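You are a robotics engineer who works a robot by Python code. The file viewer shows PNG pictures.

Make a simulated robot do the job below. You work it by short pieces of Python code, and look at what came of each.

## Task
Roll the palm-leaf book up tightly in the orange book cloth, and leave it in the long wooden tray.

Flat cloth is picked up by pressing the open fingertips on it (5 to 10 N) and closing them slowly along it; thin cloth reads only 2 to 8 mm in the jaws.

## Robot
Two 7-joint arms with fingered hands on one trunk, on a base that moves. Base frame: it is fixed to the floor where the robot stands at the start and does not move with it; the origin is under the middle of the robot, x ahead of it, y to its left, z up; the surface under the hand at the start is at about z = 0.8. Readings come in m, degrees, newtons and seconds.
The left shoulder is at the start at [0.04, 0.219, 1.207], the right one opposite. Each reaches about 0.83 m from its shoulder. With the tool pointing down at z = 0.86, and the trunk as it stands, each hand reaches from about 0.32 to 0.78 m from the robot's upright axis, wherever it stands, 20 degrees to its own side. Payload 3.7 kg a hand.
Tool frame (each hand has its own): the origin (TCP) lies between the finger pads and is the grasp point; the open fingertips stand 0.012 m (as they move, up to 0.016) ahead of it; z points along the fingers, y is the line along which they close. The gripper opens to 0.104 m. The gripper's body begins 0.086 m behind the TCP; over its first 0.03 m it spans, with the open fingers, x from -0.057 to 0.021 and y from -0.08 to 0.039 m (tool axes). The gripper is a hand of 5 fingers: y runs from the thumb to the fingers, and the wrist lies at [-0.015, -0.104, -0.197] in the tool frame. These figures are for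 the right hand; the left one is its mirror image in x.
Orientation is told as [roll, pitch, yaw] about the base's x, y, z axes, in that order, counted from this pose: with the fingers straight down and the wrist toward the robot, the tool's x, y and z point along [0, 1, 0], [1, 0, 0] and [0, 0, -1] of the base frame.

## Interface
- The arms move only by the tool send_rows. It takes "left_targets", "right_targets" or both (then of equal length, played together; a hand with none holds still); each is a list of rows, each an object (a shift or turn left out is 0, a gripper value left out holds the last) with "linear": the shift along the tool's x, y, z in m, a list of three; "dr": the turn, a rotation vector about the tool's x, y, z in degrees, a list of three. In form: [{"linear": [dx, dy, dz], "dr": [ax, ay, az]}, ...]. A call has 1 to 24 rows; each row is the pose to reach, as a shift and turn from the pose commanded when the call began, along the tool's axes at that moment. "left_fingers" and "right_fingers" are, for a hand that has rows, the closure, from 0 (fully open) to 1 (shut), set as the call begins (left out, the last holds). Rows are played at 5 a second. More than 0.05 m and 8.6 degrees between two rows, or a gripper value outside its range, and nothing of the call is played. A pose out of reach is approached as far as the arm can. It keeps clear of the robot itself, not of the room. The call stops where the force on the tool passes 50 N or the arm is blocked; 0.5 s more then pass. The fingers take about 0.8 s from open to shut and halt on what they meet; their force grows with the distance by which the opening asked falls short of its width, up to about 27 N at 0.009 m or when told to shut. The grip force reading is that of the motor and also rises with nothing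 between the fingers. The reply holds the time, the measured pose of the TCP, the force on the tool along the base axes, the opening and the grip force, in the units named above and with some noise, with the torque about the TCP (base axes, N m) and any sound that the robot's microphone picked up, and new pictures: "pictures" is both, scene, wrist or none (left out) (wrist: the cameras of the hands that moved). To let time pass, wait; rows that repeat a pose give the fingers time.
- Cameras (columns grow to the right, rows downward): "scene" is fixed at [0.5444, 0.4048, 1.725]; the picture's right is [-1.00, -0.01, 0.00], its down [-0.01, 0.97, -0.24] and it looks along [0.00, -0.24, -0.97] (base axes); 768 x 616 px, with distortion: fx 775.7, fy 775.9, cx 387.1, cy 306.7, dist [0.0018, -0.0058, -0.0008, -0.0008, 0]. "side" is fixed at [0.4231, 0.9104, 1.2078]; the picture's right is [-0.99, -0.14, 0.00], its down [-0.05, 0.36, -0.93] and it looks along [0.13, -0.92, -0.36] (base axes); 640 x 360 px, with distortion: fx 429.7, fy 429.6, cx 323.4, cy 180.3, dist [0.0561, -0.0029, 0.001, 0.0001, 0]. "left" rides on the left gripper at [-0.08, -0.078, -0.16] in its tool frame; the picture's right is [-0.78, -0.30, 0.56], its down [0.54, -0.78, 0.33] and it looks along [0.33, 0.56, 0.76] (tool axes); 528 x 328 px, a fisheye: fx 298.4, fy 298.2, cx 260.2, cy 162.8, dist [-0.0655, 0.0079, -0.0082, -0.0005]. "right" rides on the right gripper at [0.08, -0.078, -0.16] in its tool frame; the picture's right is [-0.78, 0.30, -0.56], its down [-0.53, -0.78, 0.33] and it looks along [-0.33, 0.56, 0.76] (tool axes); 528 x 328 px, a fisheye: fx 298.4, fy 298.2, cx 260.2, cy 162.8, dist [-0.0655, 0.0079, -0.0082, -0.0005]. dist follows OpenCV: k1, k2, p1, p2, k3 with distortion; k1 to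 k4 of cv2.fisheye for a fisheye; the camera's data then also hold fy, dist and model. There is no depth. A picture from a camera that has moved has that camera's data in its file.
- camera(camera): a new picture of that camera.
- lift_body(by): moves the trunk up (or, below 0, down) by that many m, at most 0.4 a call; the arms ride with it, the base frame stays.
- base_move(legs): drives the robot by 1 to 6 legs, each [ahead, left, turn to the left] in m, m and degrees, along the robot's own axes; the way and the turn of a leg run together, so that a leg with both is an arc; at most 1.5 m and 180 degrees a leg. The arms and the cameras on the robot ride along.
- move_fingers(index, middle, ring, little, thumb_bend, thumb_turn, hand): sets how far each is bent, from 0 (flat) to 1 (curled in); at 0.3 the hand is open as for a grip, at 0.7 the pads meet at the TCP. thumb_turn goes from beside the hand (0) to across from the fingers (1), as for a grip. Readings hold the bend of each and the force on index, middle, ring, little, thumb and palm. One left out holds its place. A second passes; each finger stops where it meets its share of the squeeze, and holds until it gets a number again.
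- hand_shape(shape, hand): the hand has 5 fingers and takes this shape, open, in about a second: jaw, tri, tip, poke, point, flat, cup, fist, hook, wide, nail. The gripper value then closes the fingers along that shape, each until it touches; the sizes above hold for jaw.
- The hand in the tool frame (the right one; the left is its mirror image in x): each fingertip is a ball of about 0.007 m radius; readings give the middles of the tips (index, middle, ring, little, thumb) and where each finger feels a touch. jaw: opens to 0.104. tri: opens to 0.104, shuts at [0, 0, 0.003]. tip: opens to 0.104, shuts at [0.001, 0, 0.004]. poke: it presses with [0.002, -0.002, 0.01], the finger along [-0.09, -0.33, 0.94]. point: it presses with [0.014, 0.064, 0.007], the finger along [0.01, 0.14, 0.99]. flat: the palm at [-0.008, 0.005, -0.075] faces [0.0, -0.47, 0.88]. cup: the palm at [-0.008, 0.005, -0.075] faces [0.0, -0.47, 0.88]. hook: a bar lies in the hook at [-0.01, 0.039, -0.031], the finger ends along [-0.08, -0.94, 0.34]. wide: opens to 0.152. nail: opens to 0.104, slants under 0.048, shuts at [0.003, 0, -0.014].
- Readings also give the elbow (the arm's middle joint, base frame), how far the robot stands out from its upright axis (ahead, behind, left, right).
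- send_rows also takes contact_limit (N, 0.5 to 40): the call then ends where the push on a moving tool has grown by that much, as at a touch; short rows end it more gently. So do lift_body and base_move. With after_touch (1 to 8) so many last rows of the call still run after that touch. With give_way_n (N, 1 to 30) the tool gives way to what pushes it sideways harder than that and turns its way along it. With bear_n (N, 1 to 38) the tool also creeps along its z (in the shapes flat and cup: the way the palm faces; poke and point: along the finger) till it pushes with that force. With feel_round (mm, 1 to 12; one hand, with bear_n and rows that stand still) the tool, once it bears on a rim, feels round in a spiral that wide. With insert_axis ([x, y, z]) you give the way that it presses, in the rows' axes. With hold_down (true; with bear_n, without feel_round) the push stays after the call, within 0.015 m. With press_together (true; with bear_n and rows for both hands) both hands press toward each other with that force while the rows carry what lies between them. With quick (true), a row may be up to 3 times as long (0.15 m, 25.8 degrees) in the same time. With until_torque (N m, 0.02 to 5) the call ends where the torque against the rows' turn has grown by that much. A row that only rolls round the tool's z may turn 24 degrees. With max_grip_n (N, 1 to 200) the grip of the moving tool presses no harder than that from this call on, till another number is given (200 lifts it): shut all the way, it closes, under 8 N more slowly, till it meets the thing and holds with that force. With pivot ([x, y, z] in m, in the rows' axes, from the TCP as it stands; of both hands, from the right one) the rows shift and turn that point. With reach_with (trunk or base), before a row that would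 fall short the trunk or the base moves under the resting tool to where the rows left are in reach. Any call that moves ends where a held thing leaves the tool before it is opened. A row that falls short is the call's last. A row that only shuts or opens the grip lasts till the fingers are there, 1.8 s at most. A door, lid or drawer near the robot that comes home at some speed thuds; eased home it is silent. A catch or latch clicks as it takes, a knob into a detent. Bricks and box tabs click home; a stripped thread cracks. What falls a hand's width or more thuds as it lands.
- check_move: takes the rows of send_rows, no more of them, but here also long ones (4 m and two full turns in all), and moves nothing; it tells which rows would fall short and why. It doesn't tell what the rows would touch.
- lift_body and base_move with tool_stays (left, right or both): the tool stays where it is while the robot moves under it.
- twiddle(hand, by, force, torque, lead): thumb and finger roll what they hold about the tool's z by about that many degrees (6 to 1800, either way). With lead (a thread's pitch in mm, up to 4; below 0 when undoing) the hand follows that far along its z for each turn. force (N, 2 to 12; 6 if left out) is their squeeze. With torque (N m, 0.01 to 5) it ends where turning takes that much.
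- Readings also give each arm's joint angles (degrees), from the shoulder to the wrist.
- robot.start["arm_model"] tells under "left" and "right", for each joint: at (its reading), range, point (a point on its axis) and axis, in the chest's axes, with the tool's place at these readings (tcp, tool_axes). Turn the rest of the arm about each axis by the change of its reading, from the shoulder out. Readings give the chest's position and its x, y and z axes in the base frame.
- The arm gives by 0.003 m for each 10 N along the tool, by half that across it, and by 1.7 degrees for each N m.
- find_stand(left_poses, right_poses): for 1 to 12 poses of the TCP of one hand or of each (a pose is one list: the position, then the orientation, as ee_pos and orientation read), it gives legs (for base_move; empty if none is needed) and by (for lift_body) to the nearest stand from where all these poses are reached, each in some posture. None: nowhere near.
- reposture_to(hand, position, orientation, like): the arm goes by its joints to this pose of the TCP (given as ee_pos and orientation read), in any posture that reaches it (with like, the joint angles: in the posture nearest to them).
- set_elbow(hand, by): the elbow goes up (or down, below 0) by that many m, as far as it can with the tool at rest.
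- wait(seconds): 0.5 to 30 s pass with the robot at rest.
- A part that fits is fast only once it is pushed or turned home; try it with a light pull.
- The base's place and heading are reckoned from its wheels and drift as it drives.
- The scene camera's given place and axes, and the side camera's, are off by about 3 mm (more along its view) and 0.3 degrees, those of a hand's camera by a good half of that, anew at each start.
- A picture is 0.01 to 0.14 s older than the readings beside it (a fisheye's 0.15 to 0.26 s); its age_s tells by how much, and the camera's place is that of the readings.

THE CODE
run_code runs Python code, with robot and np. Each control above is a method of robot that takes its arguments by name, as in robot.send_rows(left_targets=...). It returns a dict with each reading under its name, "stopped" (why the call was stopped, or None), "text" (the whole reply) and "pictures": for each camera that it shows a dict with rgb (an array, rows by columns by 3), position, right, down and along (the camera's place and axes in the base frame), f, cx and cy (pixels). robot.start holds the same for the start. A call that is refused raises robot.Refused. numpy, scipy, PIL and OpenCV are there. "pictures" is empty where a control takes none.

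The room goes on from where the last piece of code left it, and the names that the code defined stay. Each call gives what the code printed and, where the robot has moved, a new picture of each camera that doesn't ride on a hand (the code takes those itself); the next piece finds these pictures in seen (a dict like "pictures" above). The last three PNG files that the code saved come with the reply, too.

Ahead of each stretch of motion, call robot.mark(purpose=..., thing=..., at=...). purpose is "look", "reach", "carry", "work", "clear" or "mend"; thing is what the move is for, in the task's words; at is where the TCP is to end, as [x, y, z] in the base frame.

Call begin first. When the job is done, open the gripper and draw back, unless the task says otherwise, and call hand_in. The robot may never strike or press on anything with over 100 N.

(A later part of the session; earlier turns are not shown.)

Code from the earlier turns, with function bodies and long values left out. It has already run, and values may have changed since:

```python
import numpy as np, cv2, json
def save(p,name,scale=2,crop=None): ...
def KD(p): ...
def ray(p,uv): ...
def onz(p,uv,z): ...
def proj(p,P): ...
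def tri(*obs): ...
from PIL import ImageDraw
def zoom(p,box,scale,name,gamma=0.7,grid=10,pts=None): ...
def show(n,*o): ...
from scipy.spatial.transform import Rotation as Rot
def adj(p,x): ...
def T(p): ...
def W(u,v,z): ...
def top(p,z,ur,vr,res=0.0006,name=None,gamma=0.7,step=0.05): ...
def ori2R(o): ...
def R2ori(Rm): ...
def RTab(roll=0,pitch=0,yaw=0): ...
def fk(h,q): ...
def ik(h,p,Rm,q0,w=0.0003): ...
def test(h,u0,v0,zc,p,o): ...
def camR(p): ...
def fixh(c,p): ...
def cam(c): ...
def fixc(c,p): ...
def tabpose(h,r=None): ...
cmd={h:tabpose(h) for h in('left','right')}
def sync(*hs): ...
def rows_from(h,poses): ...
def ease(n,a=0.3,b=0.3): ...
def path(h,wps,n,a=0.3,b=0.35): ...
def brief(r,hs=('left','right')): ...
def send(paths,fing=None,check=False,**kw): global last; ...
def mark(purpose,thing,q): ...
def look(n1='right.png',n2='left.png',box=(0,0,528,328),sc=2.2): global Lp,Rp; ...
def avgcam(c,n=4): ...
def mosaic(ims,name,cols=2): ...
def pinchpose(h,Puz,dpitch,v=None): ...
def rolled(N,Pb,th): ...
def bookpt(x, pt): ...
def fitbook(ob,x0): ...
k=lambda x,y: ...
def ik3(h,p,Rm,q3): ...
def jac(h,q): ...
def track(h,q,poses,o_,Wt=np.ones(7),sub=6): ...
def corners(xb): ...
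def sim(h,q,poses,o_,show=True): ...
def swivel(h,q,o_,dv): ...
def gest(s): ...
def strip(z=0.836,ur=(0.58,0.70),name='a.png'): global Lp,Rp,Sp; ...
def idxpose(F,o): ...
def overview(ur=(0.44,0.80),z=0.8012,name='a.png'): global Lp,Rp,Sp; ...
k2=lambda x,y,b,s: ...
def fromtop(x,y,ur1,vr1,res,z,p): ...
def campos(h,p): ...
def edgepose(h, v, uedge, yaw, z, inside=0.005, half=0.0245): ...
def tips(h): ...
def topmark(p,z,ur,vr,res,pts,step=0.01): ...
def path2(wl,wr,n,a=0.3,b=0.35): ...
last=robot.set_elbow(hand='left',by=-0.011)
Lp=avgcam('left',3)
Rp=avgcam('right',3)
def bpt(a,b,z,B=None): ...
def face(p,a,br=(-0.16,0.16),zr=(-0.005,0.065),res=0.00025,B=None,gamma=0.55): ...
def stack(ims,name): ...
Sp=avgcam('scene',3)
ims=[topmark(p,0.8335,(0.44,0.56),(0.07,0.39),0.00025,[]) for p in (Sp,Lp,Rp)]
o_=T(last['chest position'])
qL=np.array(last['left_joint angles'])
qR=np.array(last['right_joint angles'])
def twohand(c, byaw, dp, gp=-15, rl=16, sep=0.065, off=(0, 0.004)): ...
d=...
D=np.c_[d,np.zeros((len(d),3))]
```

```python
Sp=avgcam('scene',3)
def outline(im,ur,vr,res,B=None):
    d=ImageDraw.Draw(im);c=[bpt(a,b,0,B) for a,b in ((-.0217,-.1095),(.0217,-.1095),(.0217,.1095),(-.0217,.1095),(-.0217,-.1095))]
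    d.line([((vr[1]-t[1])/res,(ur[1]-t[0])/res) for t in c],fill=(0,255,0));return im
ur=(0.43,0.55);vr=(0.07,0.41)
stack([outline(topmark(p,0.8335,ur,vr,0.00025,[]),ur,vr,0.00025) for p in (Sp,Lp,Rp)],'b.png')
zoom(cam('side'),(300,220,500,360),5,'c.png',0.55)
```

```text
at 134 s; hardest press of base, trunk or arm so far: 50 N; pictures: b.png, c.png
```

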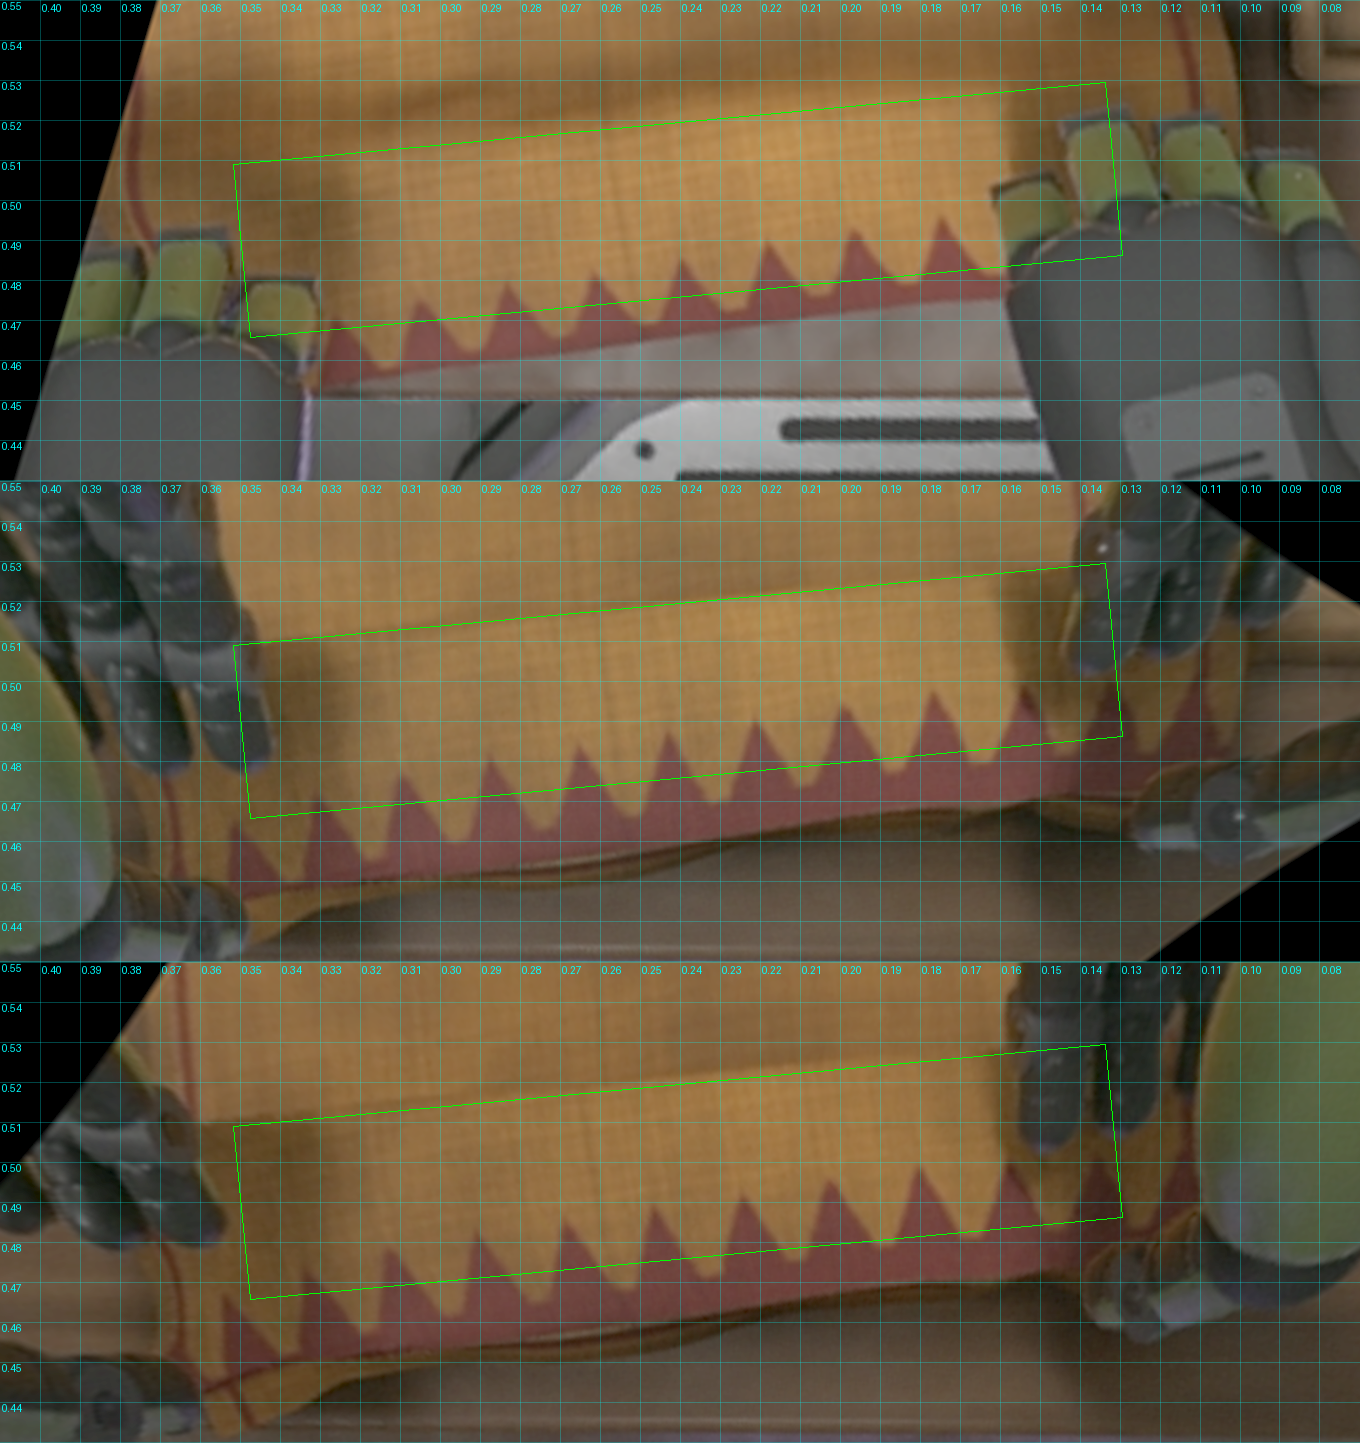

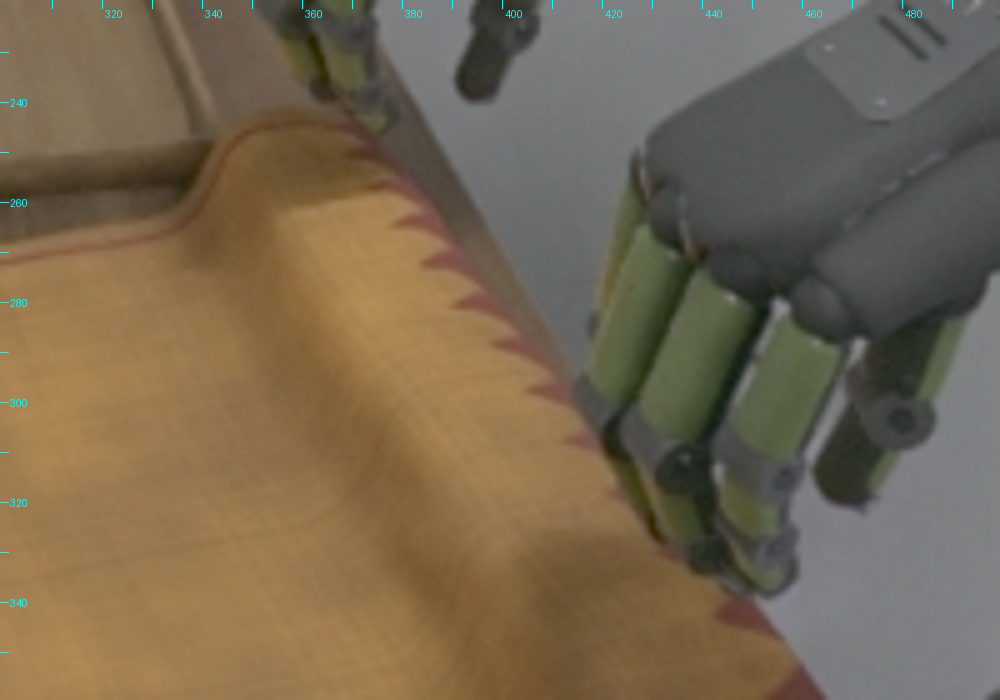

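```python
C0=[0.4975,0.2405,0.8164]
def astride(a,z,aR=None):
    gl=twohand(C0,5.4,0,0,18,0.060,(a,z-0.8164))['left'];gr=twohand(C0,5.4,0,0,18,0.060,(a if aR is None else aR,z-0.8164))['right']
    return gl,gr
a0=0.0217+0.031-0.0595
h1=astride(a0-0.006,0.866);h2=astride(a0,0.848);h3=astride(a0,0.8205)
mL=(cmd['left']+h1[0])/2;mR=(cmd['right']+h1[1])/2;mL[2]=mR[2]=0.869;mL[3]=-11;mR[3]=11
P2=path2([mL,h1[0],h2[0],h3[0]],[mR,h1[1],h2[1],h3[1]],14,0.25,0.4)
o_=T(last['chest position'])
oL=track('left',last['left_joint angles'],P2['left'],o_);oR=track('right',last['right_joint angles'],P2['right'],o_)
for x,y,u_,v_ in zip(P2['left'],P2['right'],oL,oR): print(np.round(x,3),np.round(y,3),round(np.linalg.norm(campos('left',x)-campos('right',y)),3),np.round(u_[0][[3,5]]),np.round(u_[1],3),np.round(v_[1],3))
send(P2,check=True)
```

```text
[ 0.45   0.342  0.867 -0.475  0.     0.094] [ 0.473  0.146  0.867  0.475  0.    13.85 ] 0.06 [141. -92.] [0.122 0.464 0.905] [ 0.279 -0.132  0.922]
[ 0.452  0.339  0.868 -2.424  0.     0.497] [ 0.475  0.149  0.868  2.424  0.    13.208] 0.063 [141. -92.] [0.123 0.462 0.905] [ 0.277 -0.133  0.921]
[ 0.456  0.333  0.869 -5.634  0.     1.229] [ 0.477  0.153  0.869  5.634  0.    12.043] 0.068 [140. -91.] [0.123 0.457 0.903] [ 0.273 -0.133  0.919]
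[ 0.461  0.326  0.869 -9.136  0.     2.146] [ 0.48   0.159  0.869  9.136  0.    10.582] 0.072 [139. -89.] [0.123 0.45  0.901] [ 0.268 -0.132  0.917]
[  0.467   0.317   0.869 -12.314   0.      3.142] [ 0.483  0.165  0.869 12.314  0.     8.996] 0.073 [138. -88.] [0.124 0.443 0.899] [ 0.263 -0.129  0.914]
[  0.471   0.309   0.868 -15.165   0.      4.227] [ 0.486  0.172  0.868 15.165  0.     7.267] 0.071 [137. -87.] [0.124 0.435 0.898] [ 0.258 -0.126  0.912]
[  0.477   0.3     0.867 -17.715   0.      5.278] [ 0.489  0.179  0.867 17.715  0.     5.594] 0.067 [136. -85.] [0.125 0.427 0.896] [ 0.253 -0.122  0.909]
[  0.483   0.299   0.858 -18.      0.      5.4  ] [ 0.494  0.18   0.858 18.     0.     5.4  ] 0.067 [134. -83.] [0.125 0.426 0.896] [ 0.252 -0.123  0.909]
[  0.485   0.3     0.848 -18.      0.      5.4  ] [ 0.496  0.18   0.848 18.     0.     5.4  ] 0.067 [132. -81.] [0.121 0.426 0.896] [ 0.249 -0.125  0.908]
[  0.485   0.3     0.838 -18.      0.      5.4  ] [ 0.496  0.18   0.838 18.     0.     5.4  ] 0.067 [131. -78.] [0.115 0.426 0.897] [ 0.244 -0.127  0.907]
[  0.485   0.3     0.83  -18.      0.      5.4  ] [ 0.496  0.18   0.83  18.     0.     5.4  ] 0.067 [130. -76.] [0.111 0.426 0.897] [ 0.241 -0.128  0.907]
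[  0.485   0.3     0.824 -18.      0.      5.4  ] [ 0.496  0.18   0.824 18.     0.     5.4  ] 0.067 [129. -75.] [0.109 0.426 0.898] [ 0.239 -0.129  0.906]
[  0.485   0.3     0.821 -18.      0.      5.4  ] [ 0.496  0.18   0.821 18.     0.     5.4  ] 0.067 [129. -75.] [0.107 0.426 0.898] [ 0.238 -0.129  0.906]
[  0.485   0.3     0.82  -18.      0.      5.4  ] [ 0.496  0.18   0.82  18.     0.     5.4  ] 0.067 [129. -74.] [0.107 0.426 0.898] [ 0.238 -0.129  0.906]
left max step 0.010761567783862896 3.620285072800241
right max step 0.010792313630008835 3.794681671174808
every row is in reach
left fingertips at the last pose, as now bent (base frame): [[0.392, 0.432, 0.818], [0.385, 0.447, 0.813], [0.379, 0.463, 0.812], [0.374, 0.48, 0.819], [0.355, 0.423, 0.818]]
right fingertips at the last pose, as now bent (base frame): [[0.434, 0.333, 0.819], [0.439, 0.318, 0.813], [0.447, 0.303, 0.812], [0.455, 0.288, 0.819], [0.4, 0.313, 0.818]]
at 134 s; hardest press of base, trunk or arm so far: 50 N; pictures: scene, side
```

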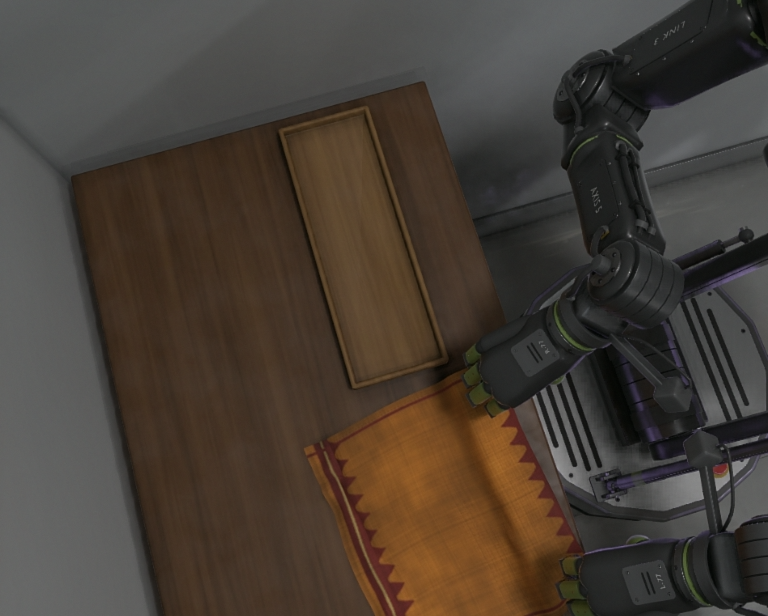

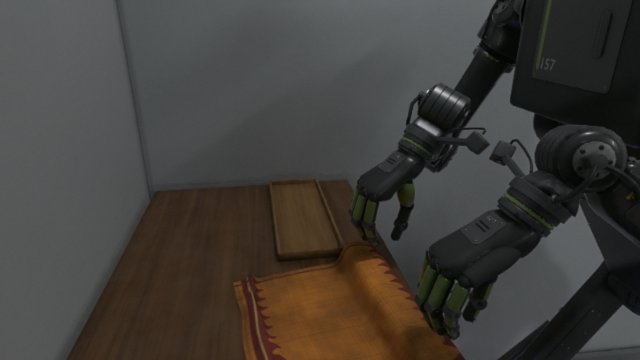

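```python
mark('reach','orange book cloth',h3[0])
send(P2,{'left':0.0,'right':0.0},max_grip_n=10)
print(tips('left'),tips('right'))
look()
```

```text
t 136.4 stopped None
left pose [  0.4835   0.3      0.8203 -17.6      0.2      5.5   ] F [ 0.1 -0.1 -0.3] w 0.0962 gf 0.0 ff [0.1, 0.1, 0.0, 0.0, 0.1, 0.1] 
   q [-12.1, 13.8, -9.1, 129.3, 11.5, -74.2, 29.2] elbow [0.111 0.444 0.901]
right pose [ 0.4962  0.1773  0.8206 17.9     0.      5.5   ] F [0.2 0.2 0.1] w 0.0954 gf 0.0 ff [0.0, 0.0, 0.0, 0.0, 0.1, 0.0] 
   q [13.1, 13.7, -48.3, 115.5, 2.9, -76.0, 53.6] elbow [ 0.232 -0.128  0.908]
["left joints allow a turn about the tool's z of: [240.0, -40.0]", "right joints allow a turn about the tool's z of: [50.0, -240.0]", 'hardest press of base, trunk or arm so far: 50 N', 'stops so far: 1']
[[0.543  0.2987 0.8191]
 [0.5402 0.3147 0.8128]
 [0.5395 0.3314 0.8116]
 [0.534  0.3504 0.8239]
 [0.4234 0.2938 0.819 ]] [[0.5549 0.1896 0.8193]
 [0.5556 0.1738 0.8139]
 [0.5572 0.1571 0.8118]
 [0.5575 0.1358 0.8244]
 [0.4374 0.1726 0.8198]]
at 138 s; hardest press of base, trunk or arm so far: 50 N; pictures: scene, side, right.png, left.png
```

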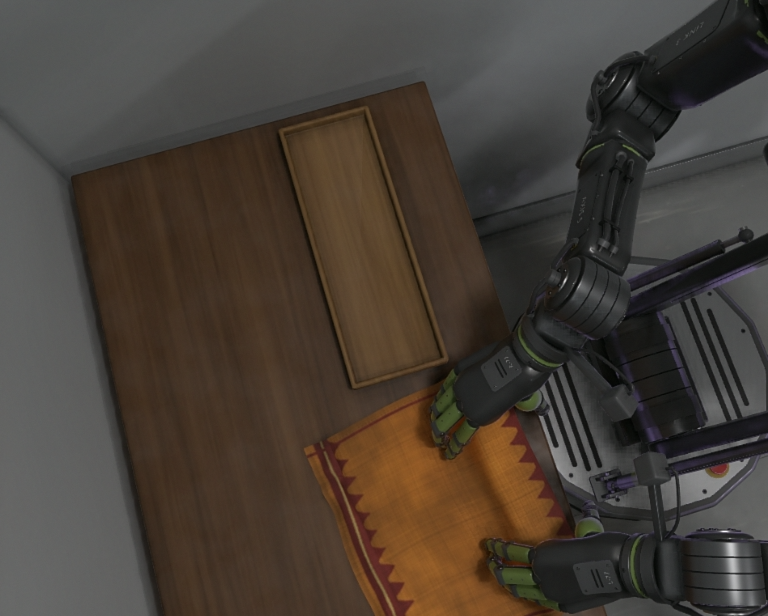

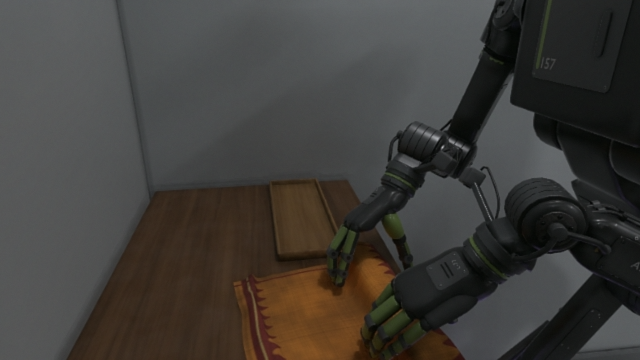

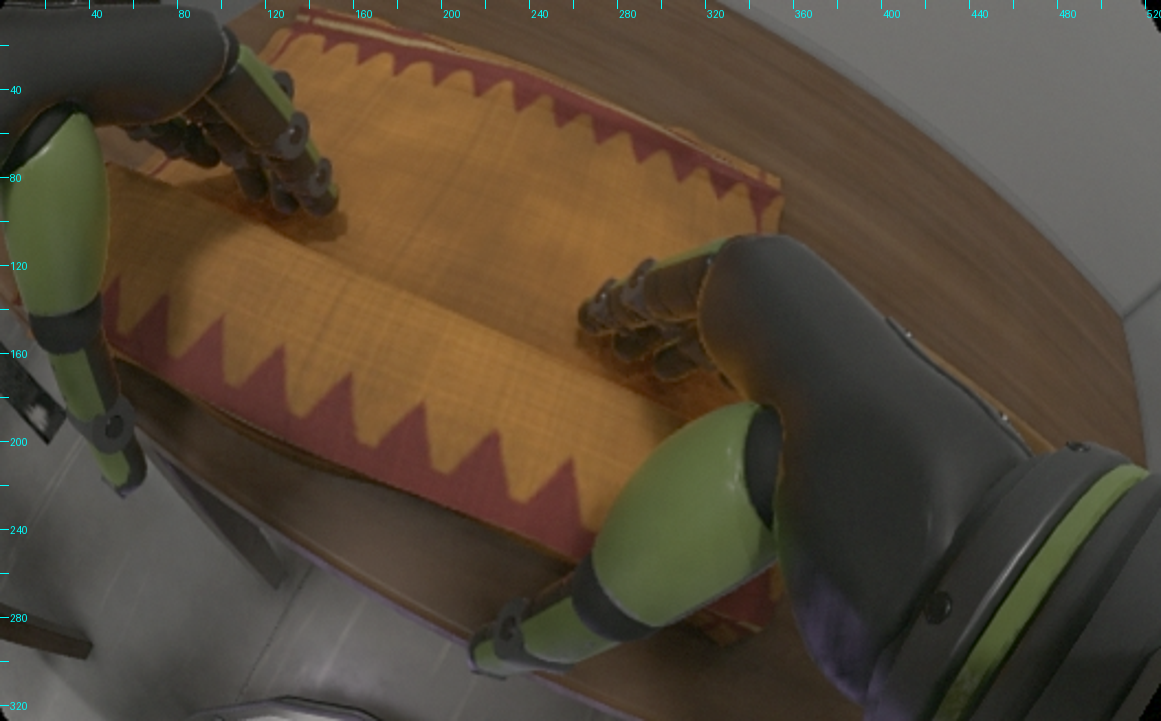

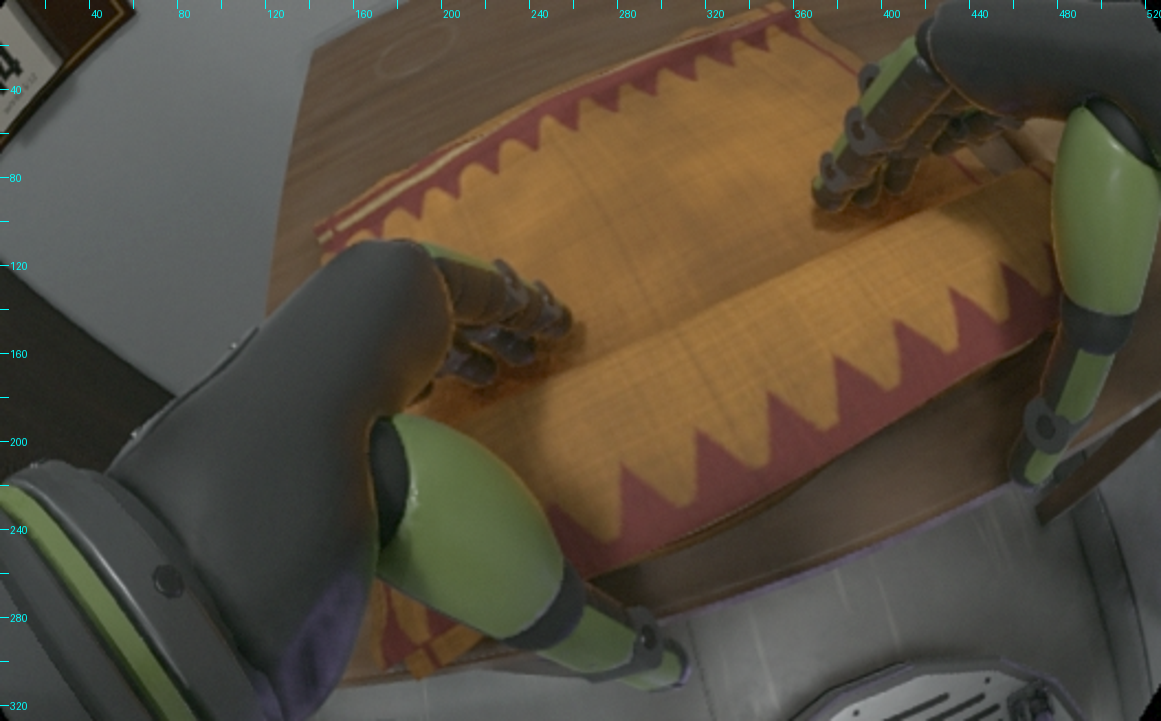

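```python
fw=np.array([np.cos(np.radians(5.4)),np.sin(np.radians(5.4)),0,0,0,0])
e=np.r_[0,0,0,ease(7,0.4,0.4)]
mark('work','orange book cloth',cmd['left']+0.027*fw)
send({'left':np.array([cmd['left']+0.027*t*fw for t in e]),'right':np.array([cmd['right']+0.017*t*fw for t in e])},bear_n=3)
print(tips('left'),tips('right'))
look();Sp=cam('scene')
stack([outline(topmark(p,0.8335,ur,vr,0.00025,[]),ur,vr,0.00025) for p in (Sp,Lp,Rp)],'b.png')
```

```text
t 140.6 stopped None
left pose [  0.5095   0.3007   0.8144 -18.      -0.1      5.4   ] F [-0.9 -0.6  2.5] w 0.0962 gf 0.1 ff [0.1, 0.2, 1.9, 0.1, 0.0, 0.0] 
   q [-7.7, 13.3, -9.2, 124.0, 12.7, -73.0, 28.5] elbow [0.134 0.444 0.901]
right pose [ 0.5131  0.1819  0.8163 17.9    -0.7     5.5   ] F [-2.1 -0.1  5.1] w 0.0953 gf 0.1 ff [0.1, 0.0, 4.0, 0.0, 0.0, 0.0] 
   q [14.7, 12.5, -47.9, 111.7, 3.3, -73.8, 52.9] elbow [ 0.242 -0.125  0.908]
["left joints allow a turn about the tool's z of: [230.0, -50.0]", "right joints allow a turn about the tool's z of: [40.0, -230.0]", 'hardest press of base, trunk or arm so far: 50 N', 'stops so far: 1']
[[0.569  0.2993 0.8135]
 [0.5663 0.3153 0.8071]
 [0.5663 0.3314 0.8061]
 [0.5601 0.3511 0.8179]
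 [0.4501 0.2945 0.8138]] [[0.5718 0.1943 0.8157]
 [0.5725 0.1785 0.8103]
 [0.5754 0.1622 0.8078]
 [0.5744 0.1405 0.8208]
 [0.4542 0.1773 0.8147]]
at 143 s; hardest press of base, trunk or arm so far: 50 N; pictures: scene, side, right.png, left.png, b.png
```

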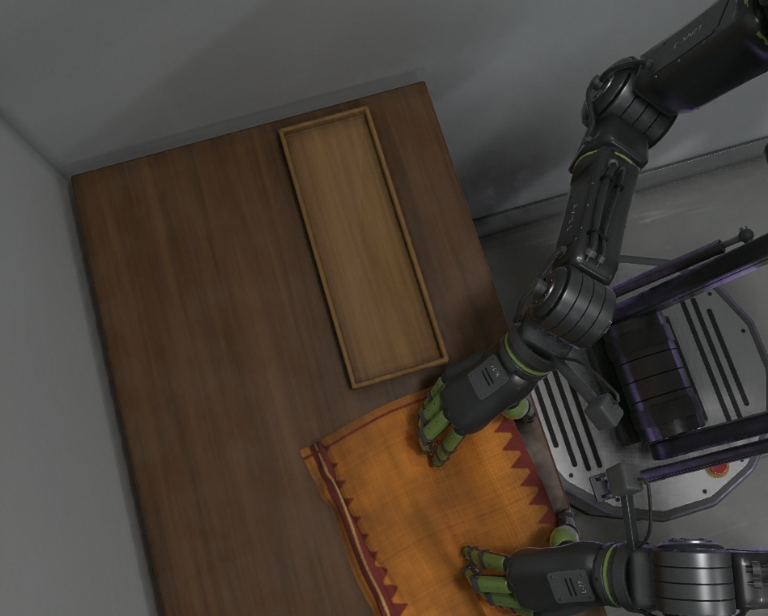

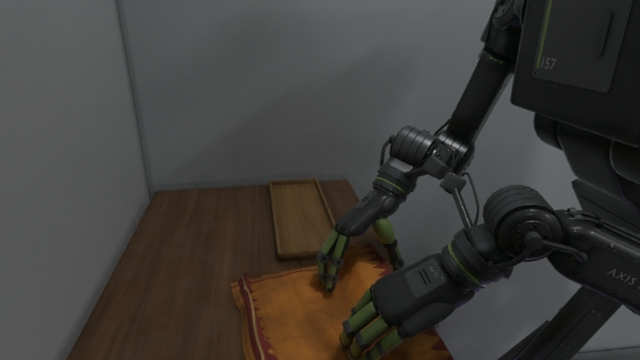

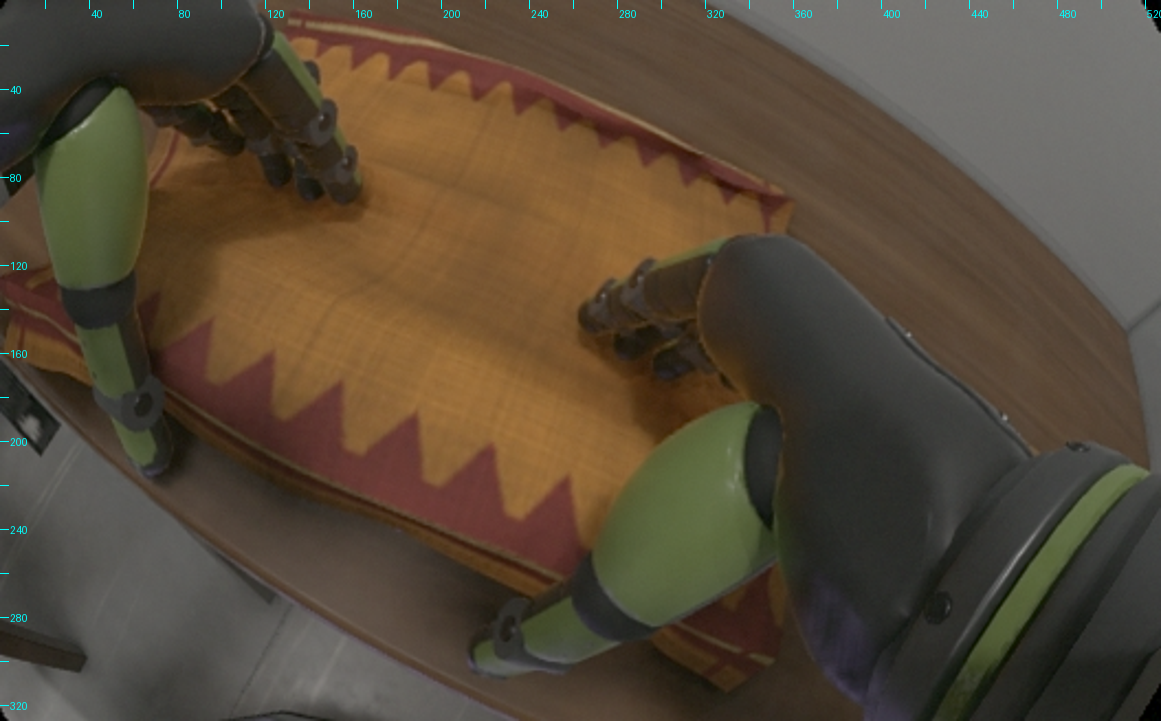

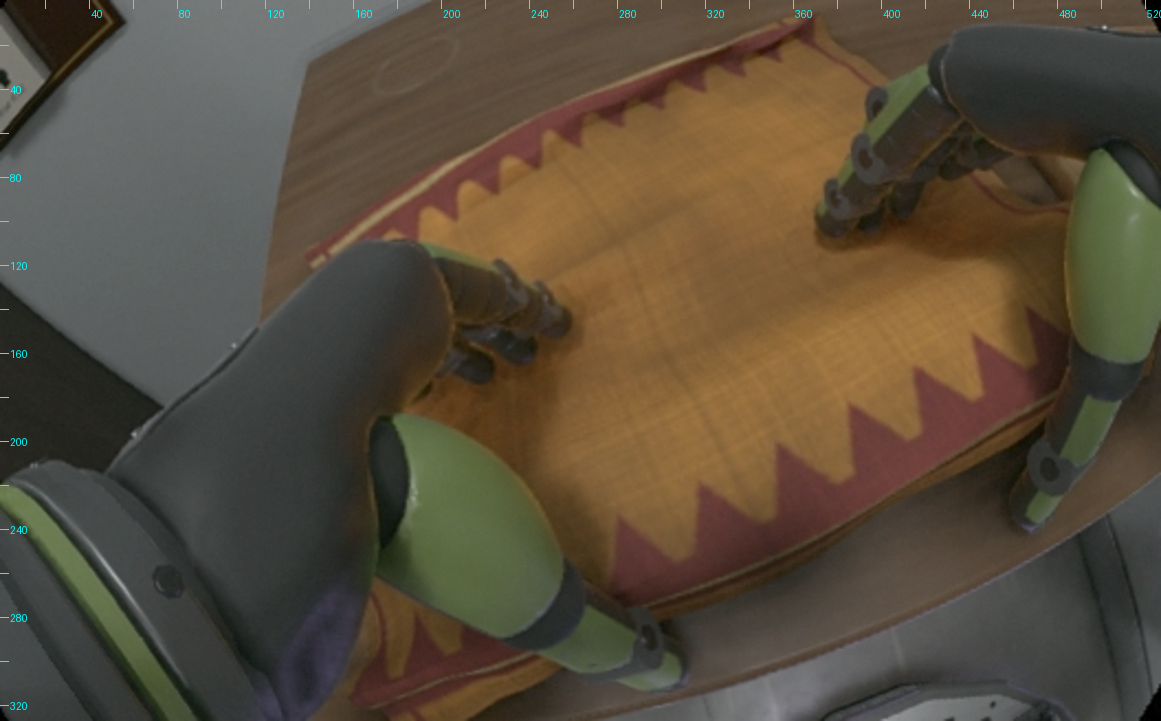

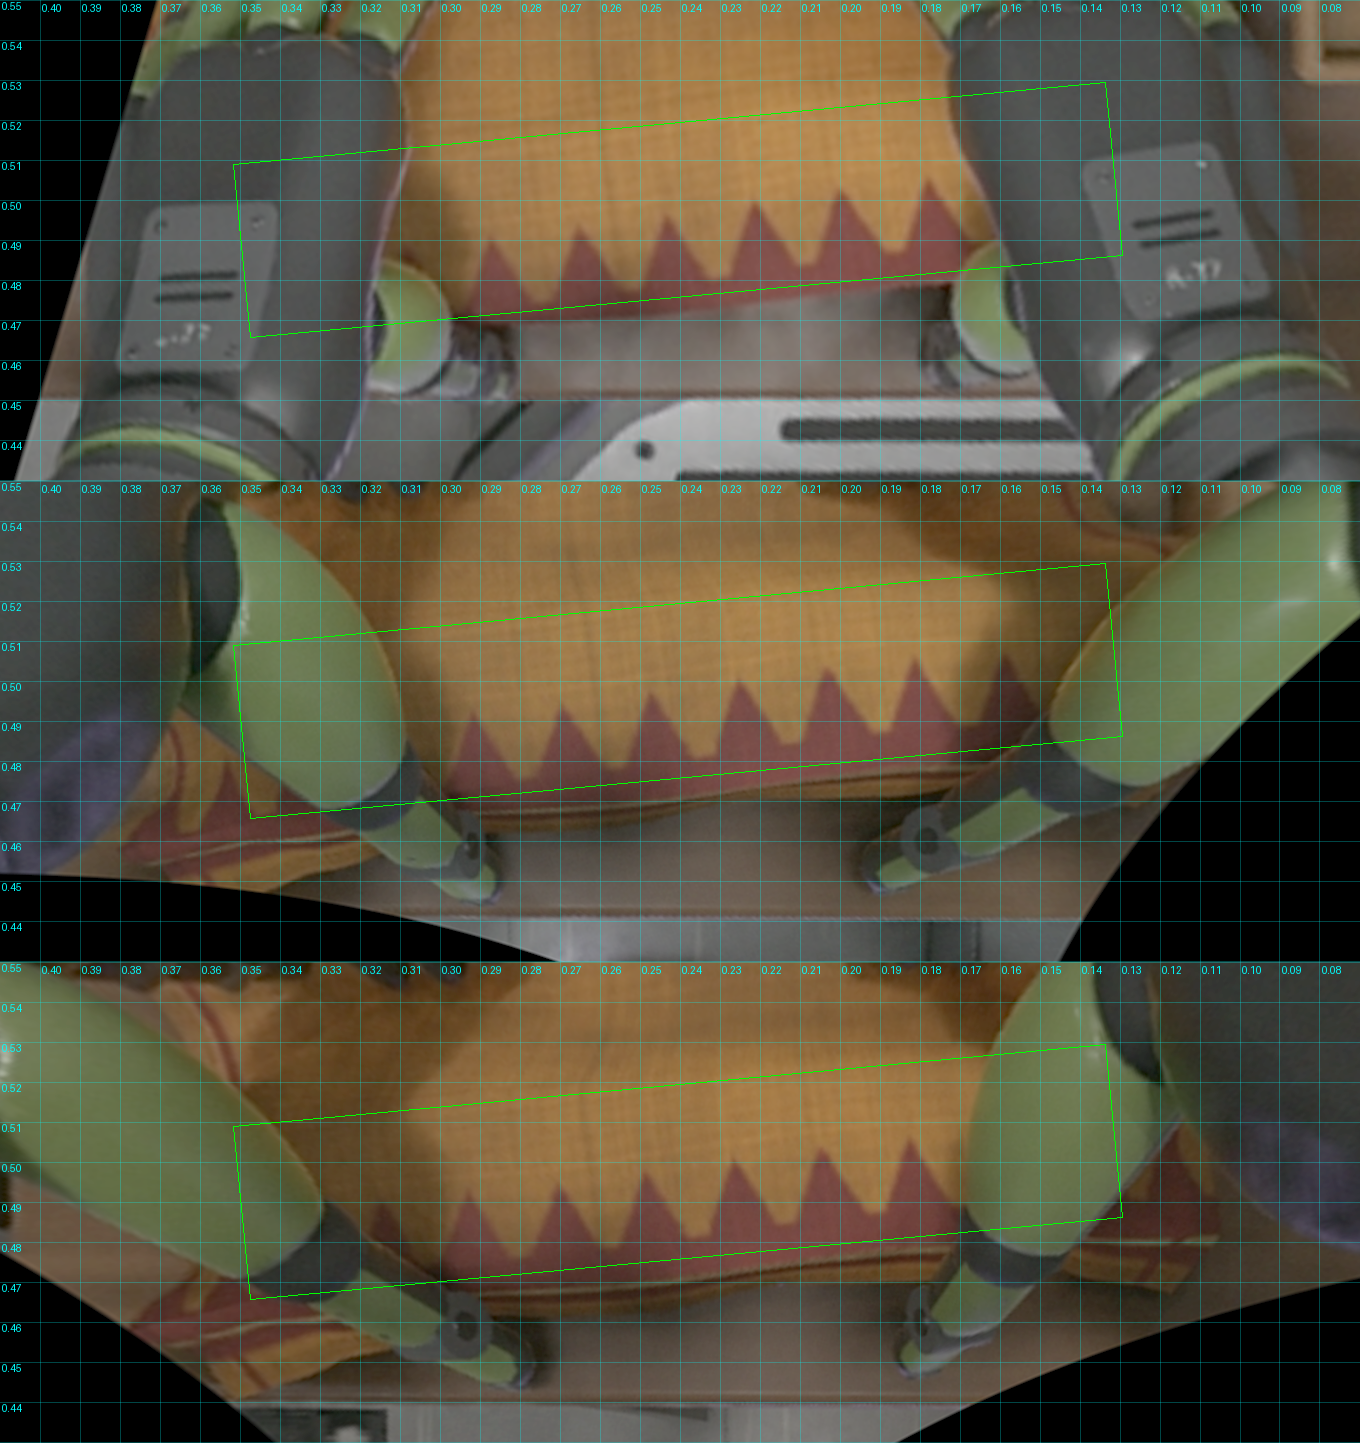

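```python
e=ease(4,0.4,0.4)
send({'left':np.array([cmd['left']-0.017*t*fw for t in e]),'right':np.array([cmd['right']-0.015*t*fw for t in e])},bear_n=2.5)
sync('left','right');print(cmd)
G=astride(-0.001,0.8225)
mark('reach','palm-leaf book',G[0])
# lift the tips off the cloth; the command lies a little under the measured pose after pressing
up={h:np.r_[cmd[h][:2],0.8235,G[i][3:]] for i,h in enumerate(('left','right'))}
GG={h:G[i]+[0,0,0.001,0,0,0] for i,h in enumerate(('left','right'))}
send({h:np.array([cmd[h]*0.4+up[h]*0.6,up[h]*0.7+GG[h]*0.3,GG[h]]) for h in up})
print(tips('left'),tips('right'))
look();Sp=cam('scene')
stack([outline(topmark(p,0.8335,ur,vr,0.00025,[]),ur,vr,0.00025) for p in (Sp,Lp,Rp)],'b.png')
```

```text
t 146.6 stopped None
left pose [  0.4949   0.3      0.8159 -18.      -0.3      5.5   ] F [0.8 0.4 5. ] w 0.0949 gf 0.1 ff [0.0, 0.1, 3.1, 0.0, 0.1, 0.1] 
   q [-10.8, 13.5, -9.3, 126.8, 11.7, -72.3, 28.8] elbow [0.118 0.443 0.902]
right pose [ 0.4987  0.181   0.8151 18.     -0.5     5.5   ] F [1.  0.6 2.4] w 0.0954 gf 0.1 ff [0.0, 0.2, 2.6, 0.0, 0.0, 0.0] 
   q [12.7, 13.3, -48.4, 114.2, 2.0, -74.4, 53.4] elbow [ 0.229 -0.127  0.907]
["left joints allow a turn about the tool's z of: [240.0, -40.0]", "right joints allow a turn about the tool's z of: [40.0, -240.0]", 'hardest press of base, trunk or arm so far: 50 N', 'stops so far: 1']
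{'left': array([  0.4949,   0.3   ,   0.8159, -18.    ,  -0.3   ,   5.5   ]), 'right': array([ 0.4987,  0.181 ,  0.8151, 18.    , -0.5   ,  5.5   ])}
t 148.1 stopped None
left pose [  0.4906   0.2994   0.8204 -18.1      0.2      5.5   ] F [-0.7 -0.7  0.5] w 0.1012 gf 0.1 ff [0.0, 0.0, 0.0, 0.0, 0.0, 0.0] 
   q [-10.9, 13.5, -9.1, 128.3, 12.0, -74.2, 29.2] elbow [0.116 0.443 0.9  ]
right pose [ 0.5017  0.1818  0.8213 18.1     0.5     5.4   ] F [-0.2  0.1  0.4] w 0.0954 gf 0.0 ff [0.0, 0.1, 0.1, 0.0, 0.1, 0.0] 
   q [13.8, 12.5, -47.7, 114.3, 3.4, -76.6, 53.2] elbow [ 0.238 -0.123  0.906]
["left joints allow a turn about the tool's z of: [240.0, -50.0]", "right joints allow a turn about the tool's z of: [40.0, -230.0]", 'hardest press of base, trunk or arm so far: 50 N', 'stops so far: 1']
[[0.5501 0.2981 0.8192]
 [0.5474 0.3141 0.8128]
 [0.5483 0.33   0.8113]
 [0.542  0.3515 0.8247]
 [0.4305 0.2929 0.8201]] [[0.5604 0.194  0.8195]
 [0.5609 0.1778 0.8143]
 [0.5639 0.1609 0.8119]
 [0.563  0.1402 0.8244]
 [0.4428 0.1772 0.821 ]]
at 151 s; hardest press of base, trunk or arm so far: 50 N; pictures: scene, side, right.png, left.png, b.png
```

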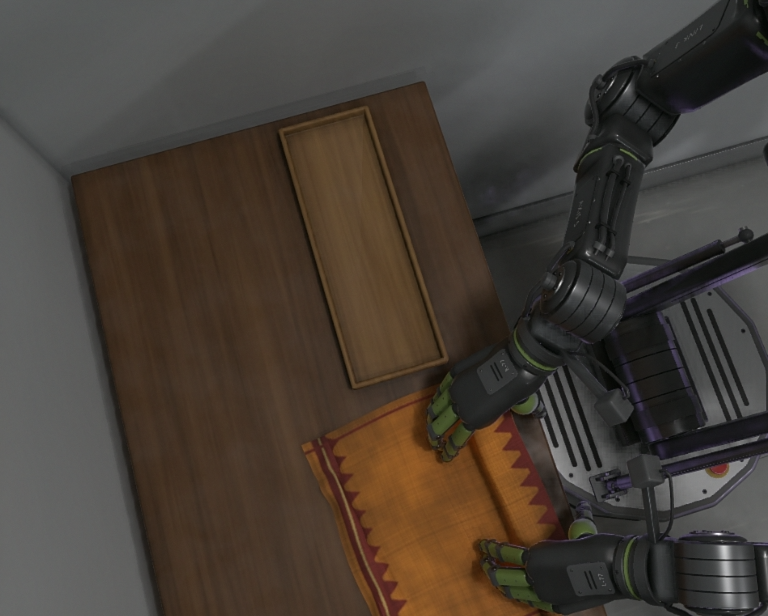

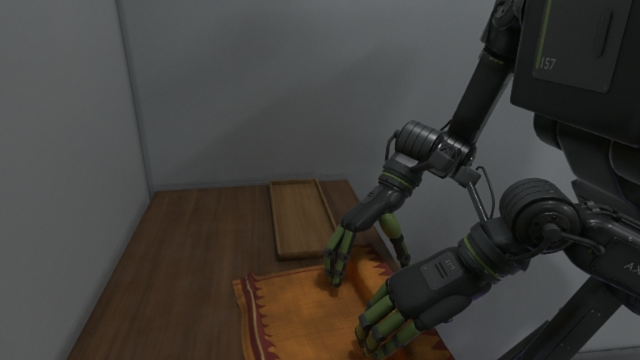

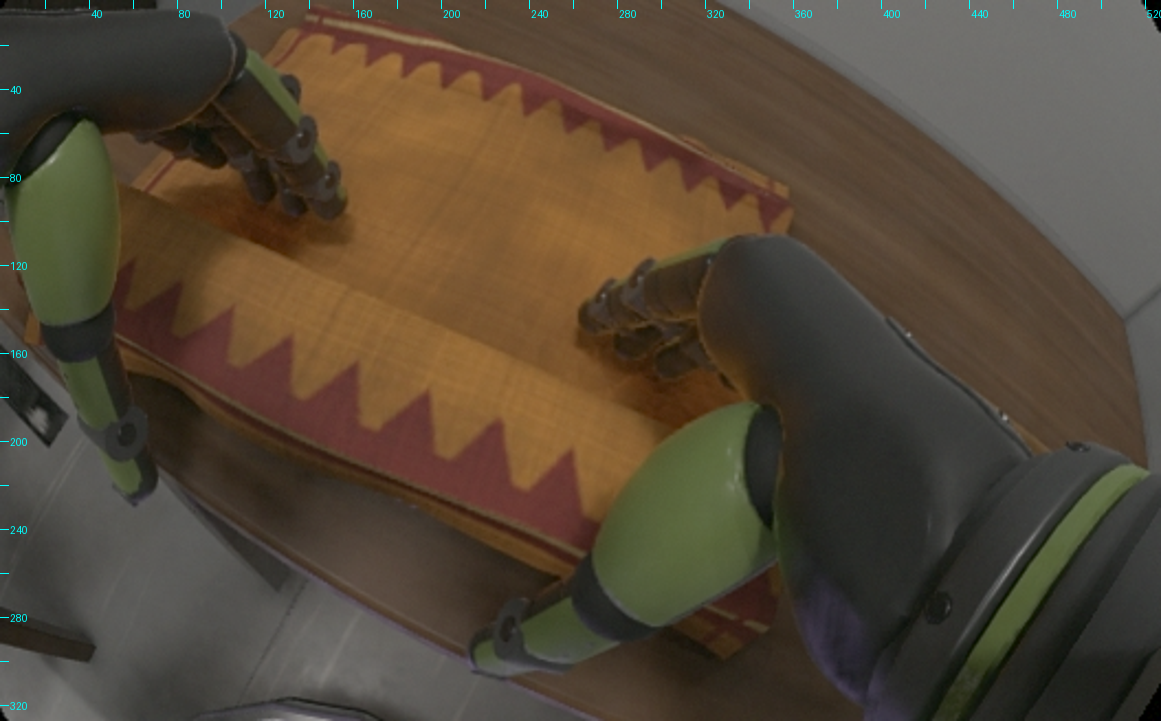

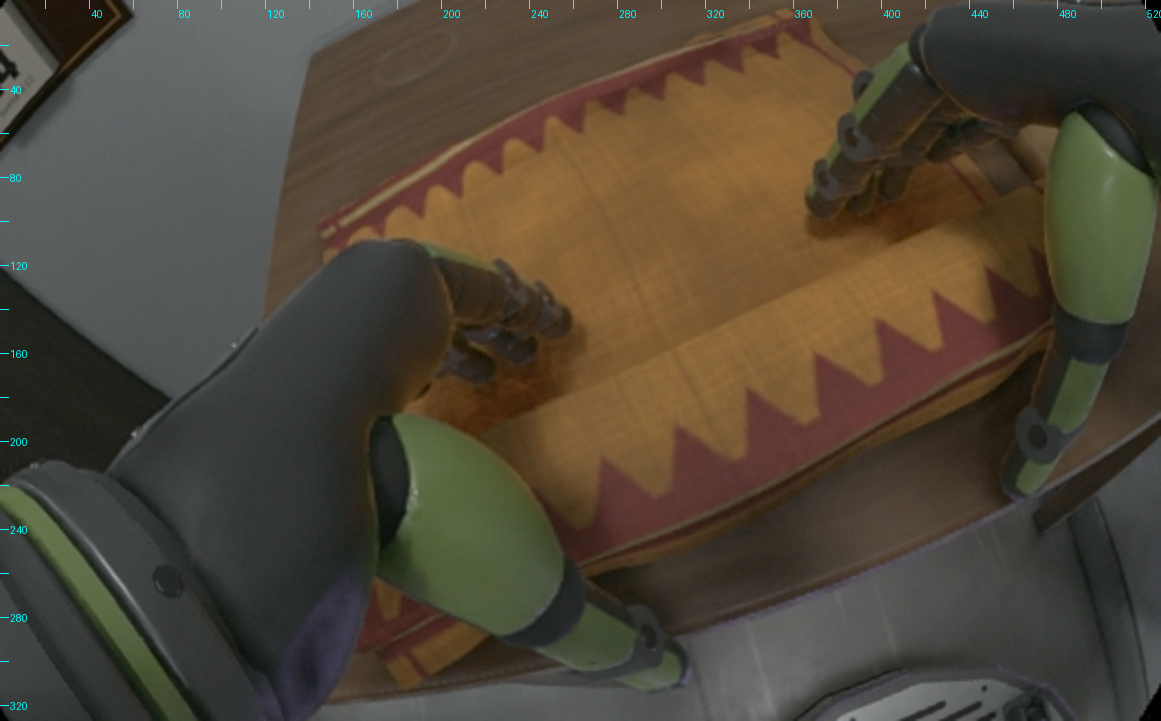

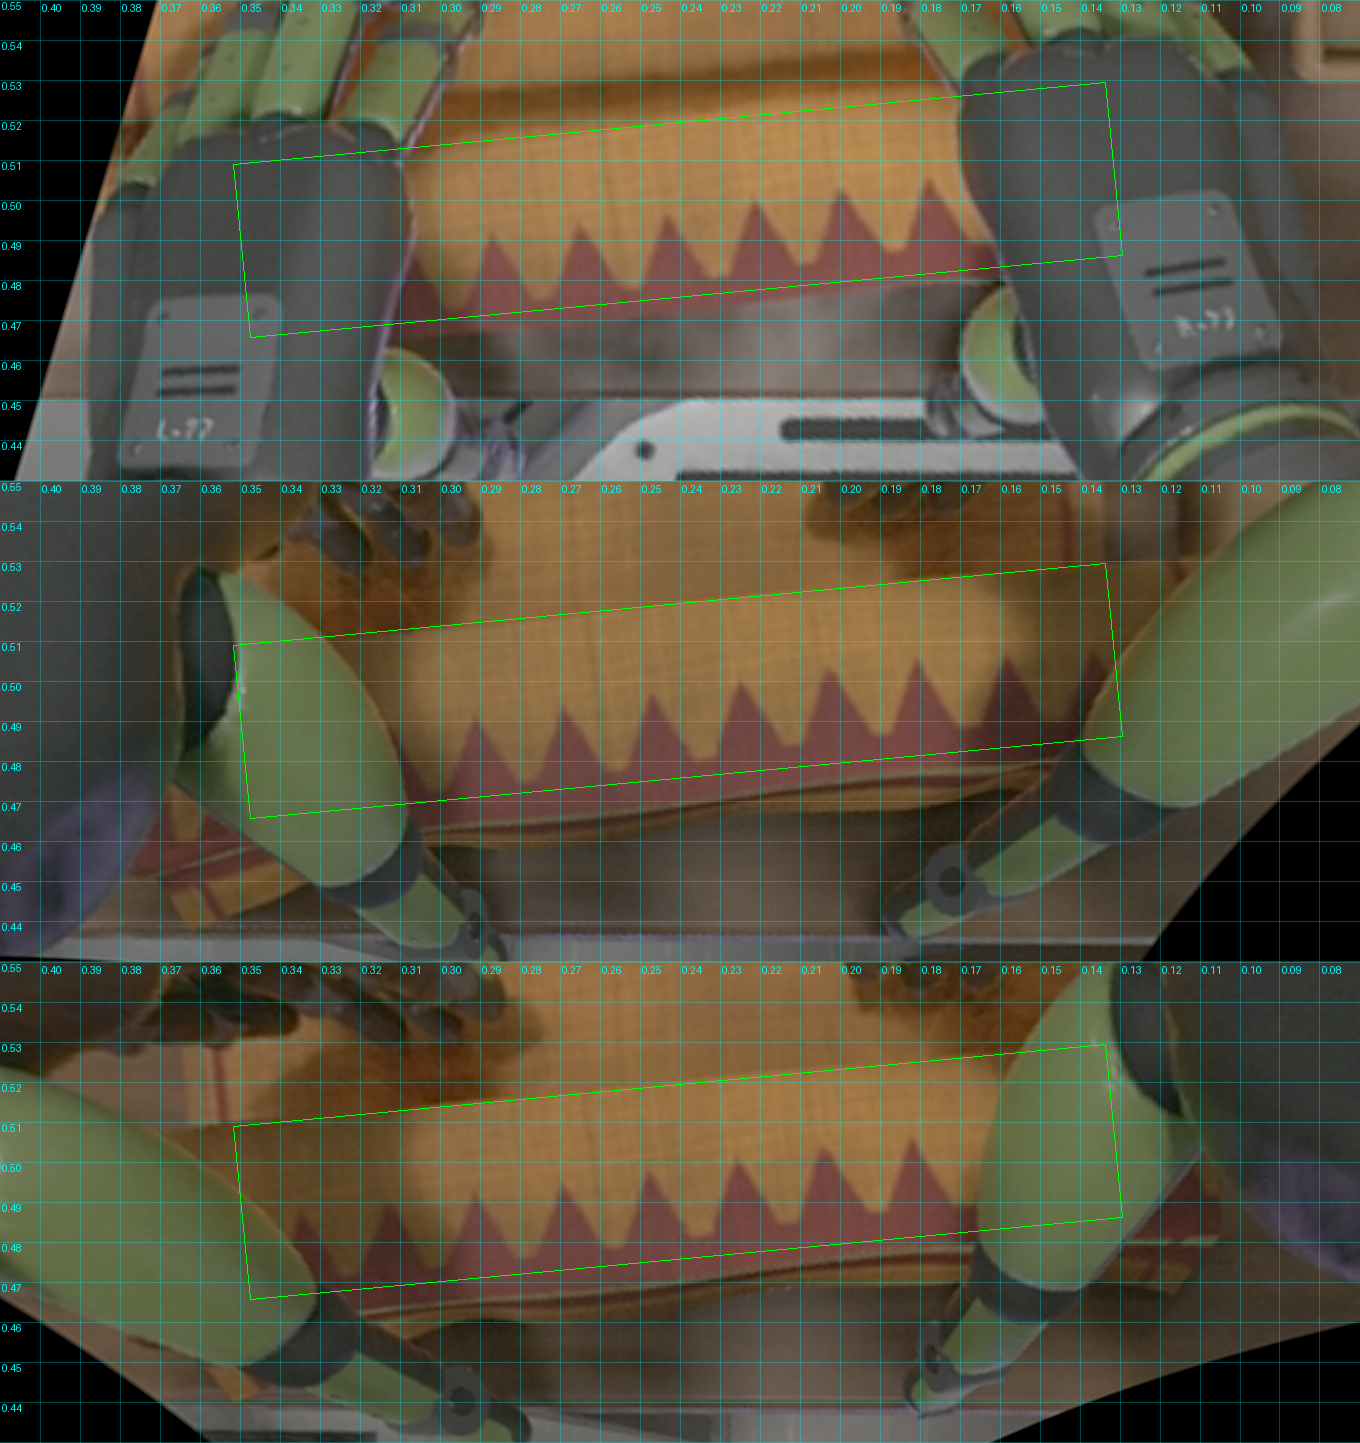

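```python
sync('left','right')
cl=cmd['left']+[0,0,0.0018,0,0,0];cr_=cmd['right']+[0,0,0.001,0,0,0]
send({'left':np.array([cl]*3),'right':np.array([cr_]*3)},{'left':1.0,'right':1.0},max_grip_n=9)
print(tips('left'),tips('right'))
look();Sp=cam('scene')
stack([outline(topmark(p,0.8335,ur,vr,0.00025,[]),ur,vr,0.00025) for p in (Sp,Lp,Rp)],'b.png')
```

```text
t 153.9 stopped None
left pose [  0.4904   0.2988   0.8245 -18.1      0.2      5.5   ] F [-0.4  0.   0.9] w 0.0684 gf 0.0 ff [0.0, 0.0, 0.1, 0.1, 0.1, 0.1] 
   q [-10.7, 13.6, -9.1, 128.7, 12.1, -74.6, 29.3] elbow [0.118 0.444 0.898]
right pose [ 0.502   0.1806  0.823  18.1     0.4     5.4   ] F [0.5 0.3 0. ] w 0.0663 gf 0.1 ff [0.0, 0.1, 0.0, 0.0, 0.0, 0.1] 
   q [13.8, 12.6, -47.6, 114.6, 3.4, -76.9, 53.2] elbow [ 0.238 -0.123  0.906]
["left joints allow a turn about the tool's z of: [240.0, -50.0]", "right joints allow a turn about the tool's z of: [40.0, -230.0]", 'hardest press of base, trunk or arm so far: 50 N', 'stops so far: 1']
[[0.5309 0.2956 0.8221]
 [0.5335 0.311  0.8173]
 [0.5341 0.3282 0.816 ]
 [0.5274 0.346  0.8226]
 [0.4476 0.2932 0.8211]] [[0.5421 0.1904 0.8208]
 [0.5483 0.1756 0.8162]
 [0.55   0.1595 0.8137]
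 [0.5569 0.14   0.8245]
 [0.4626 0.1777 0.8213]]
at 157 s; hardest press of base, trunk or arm so far: 50 N; pictures: scene, side, right.png, left.png, b.png
```

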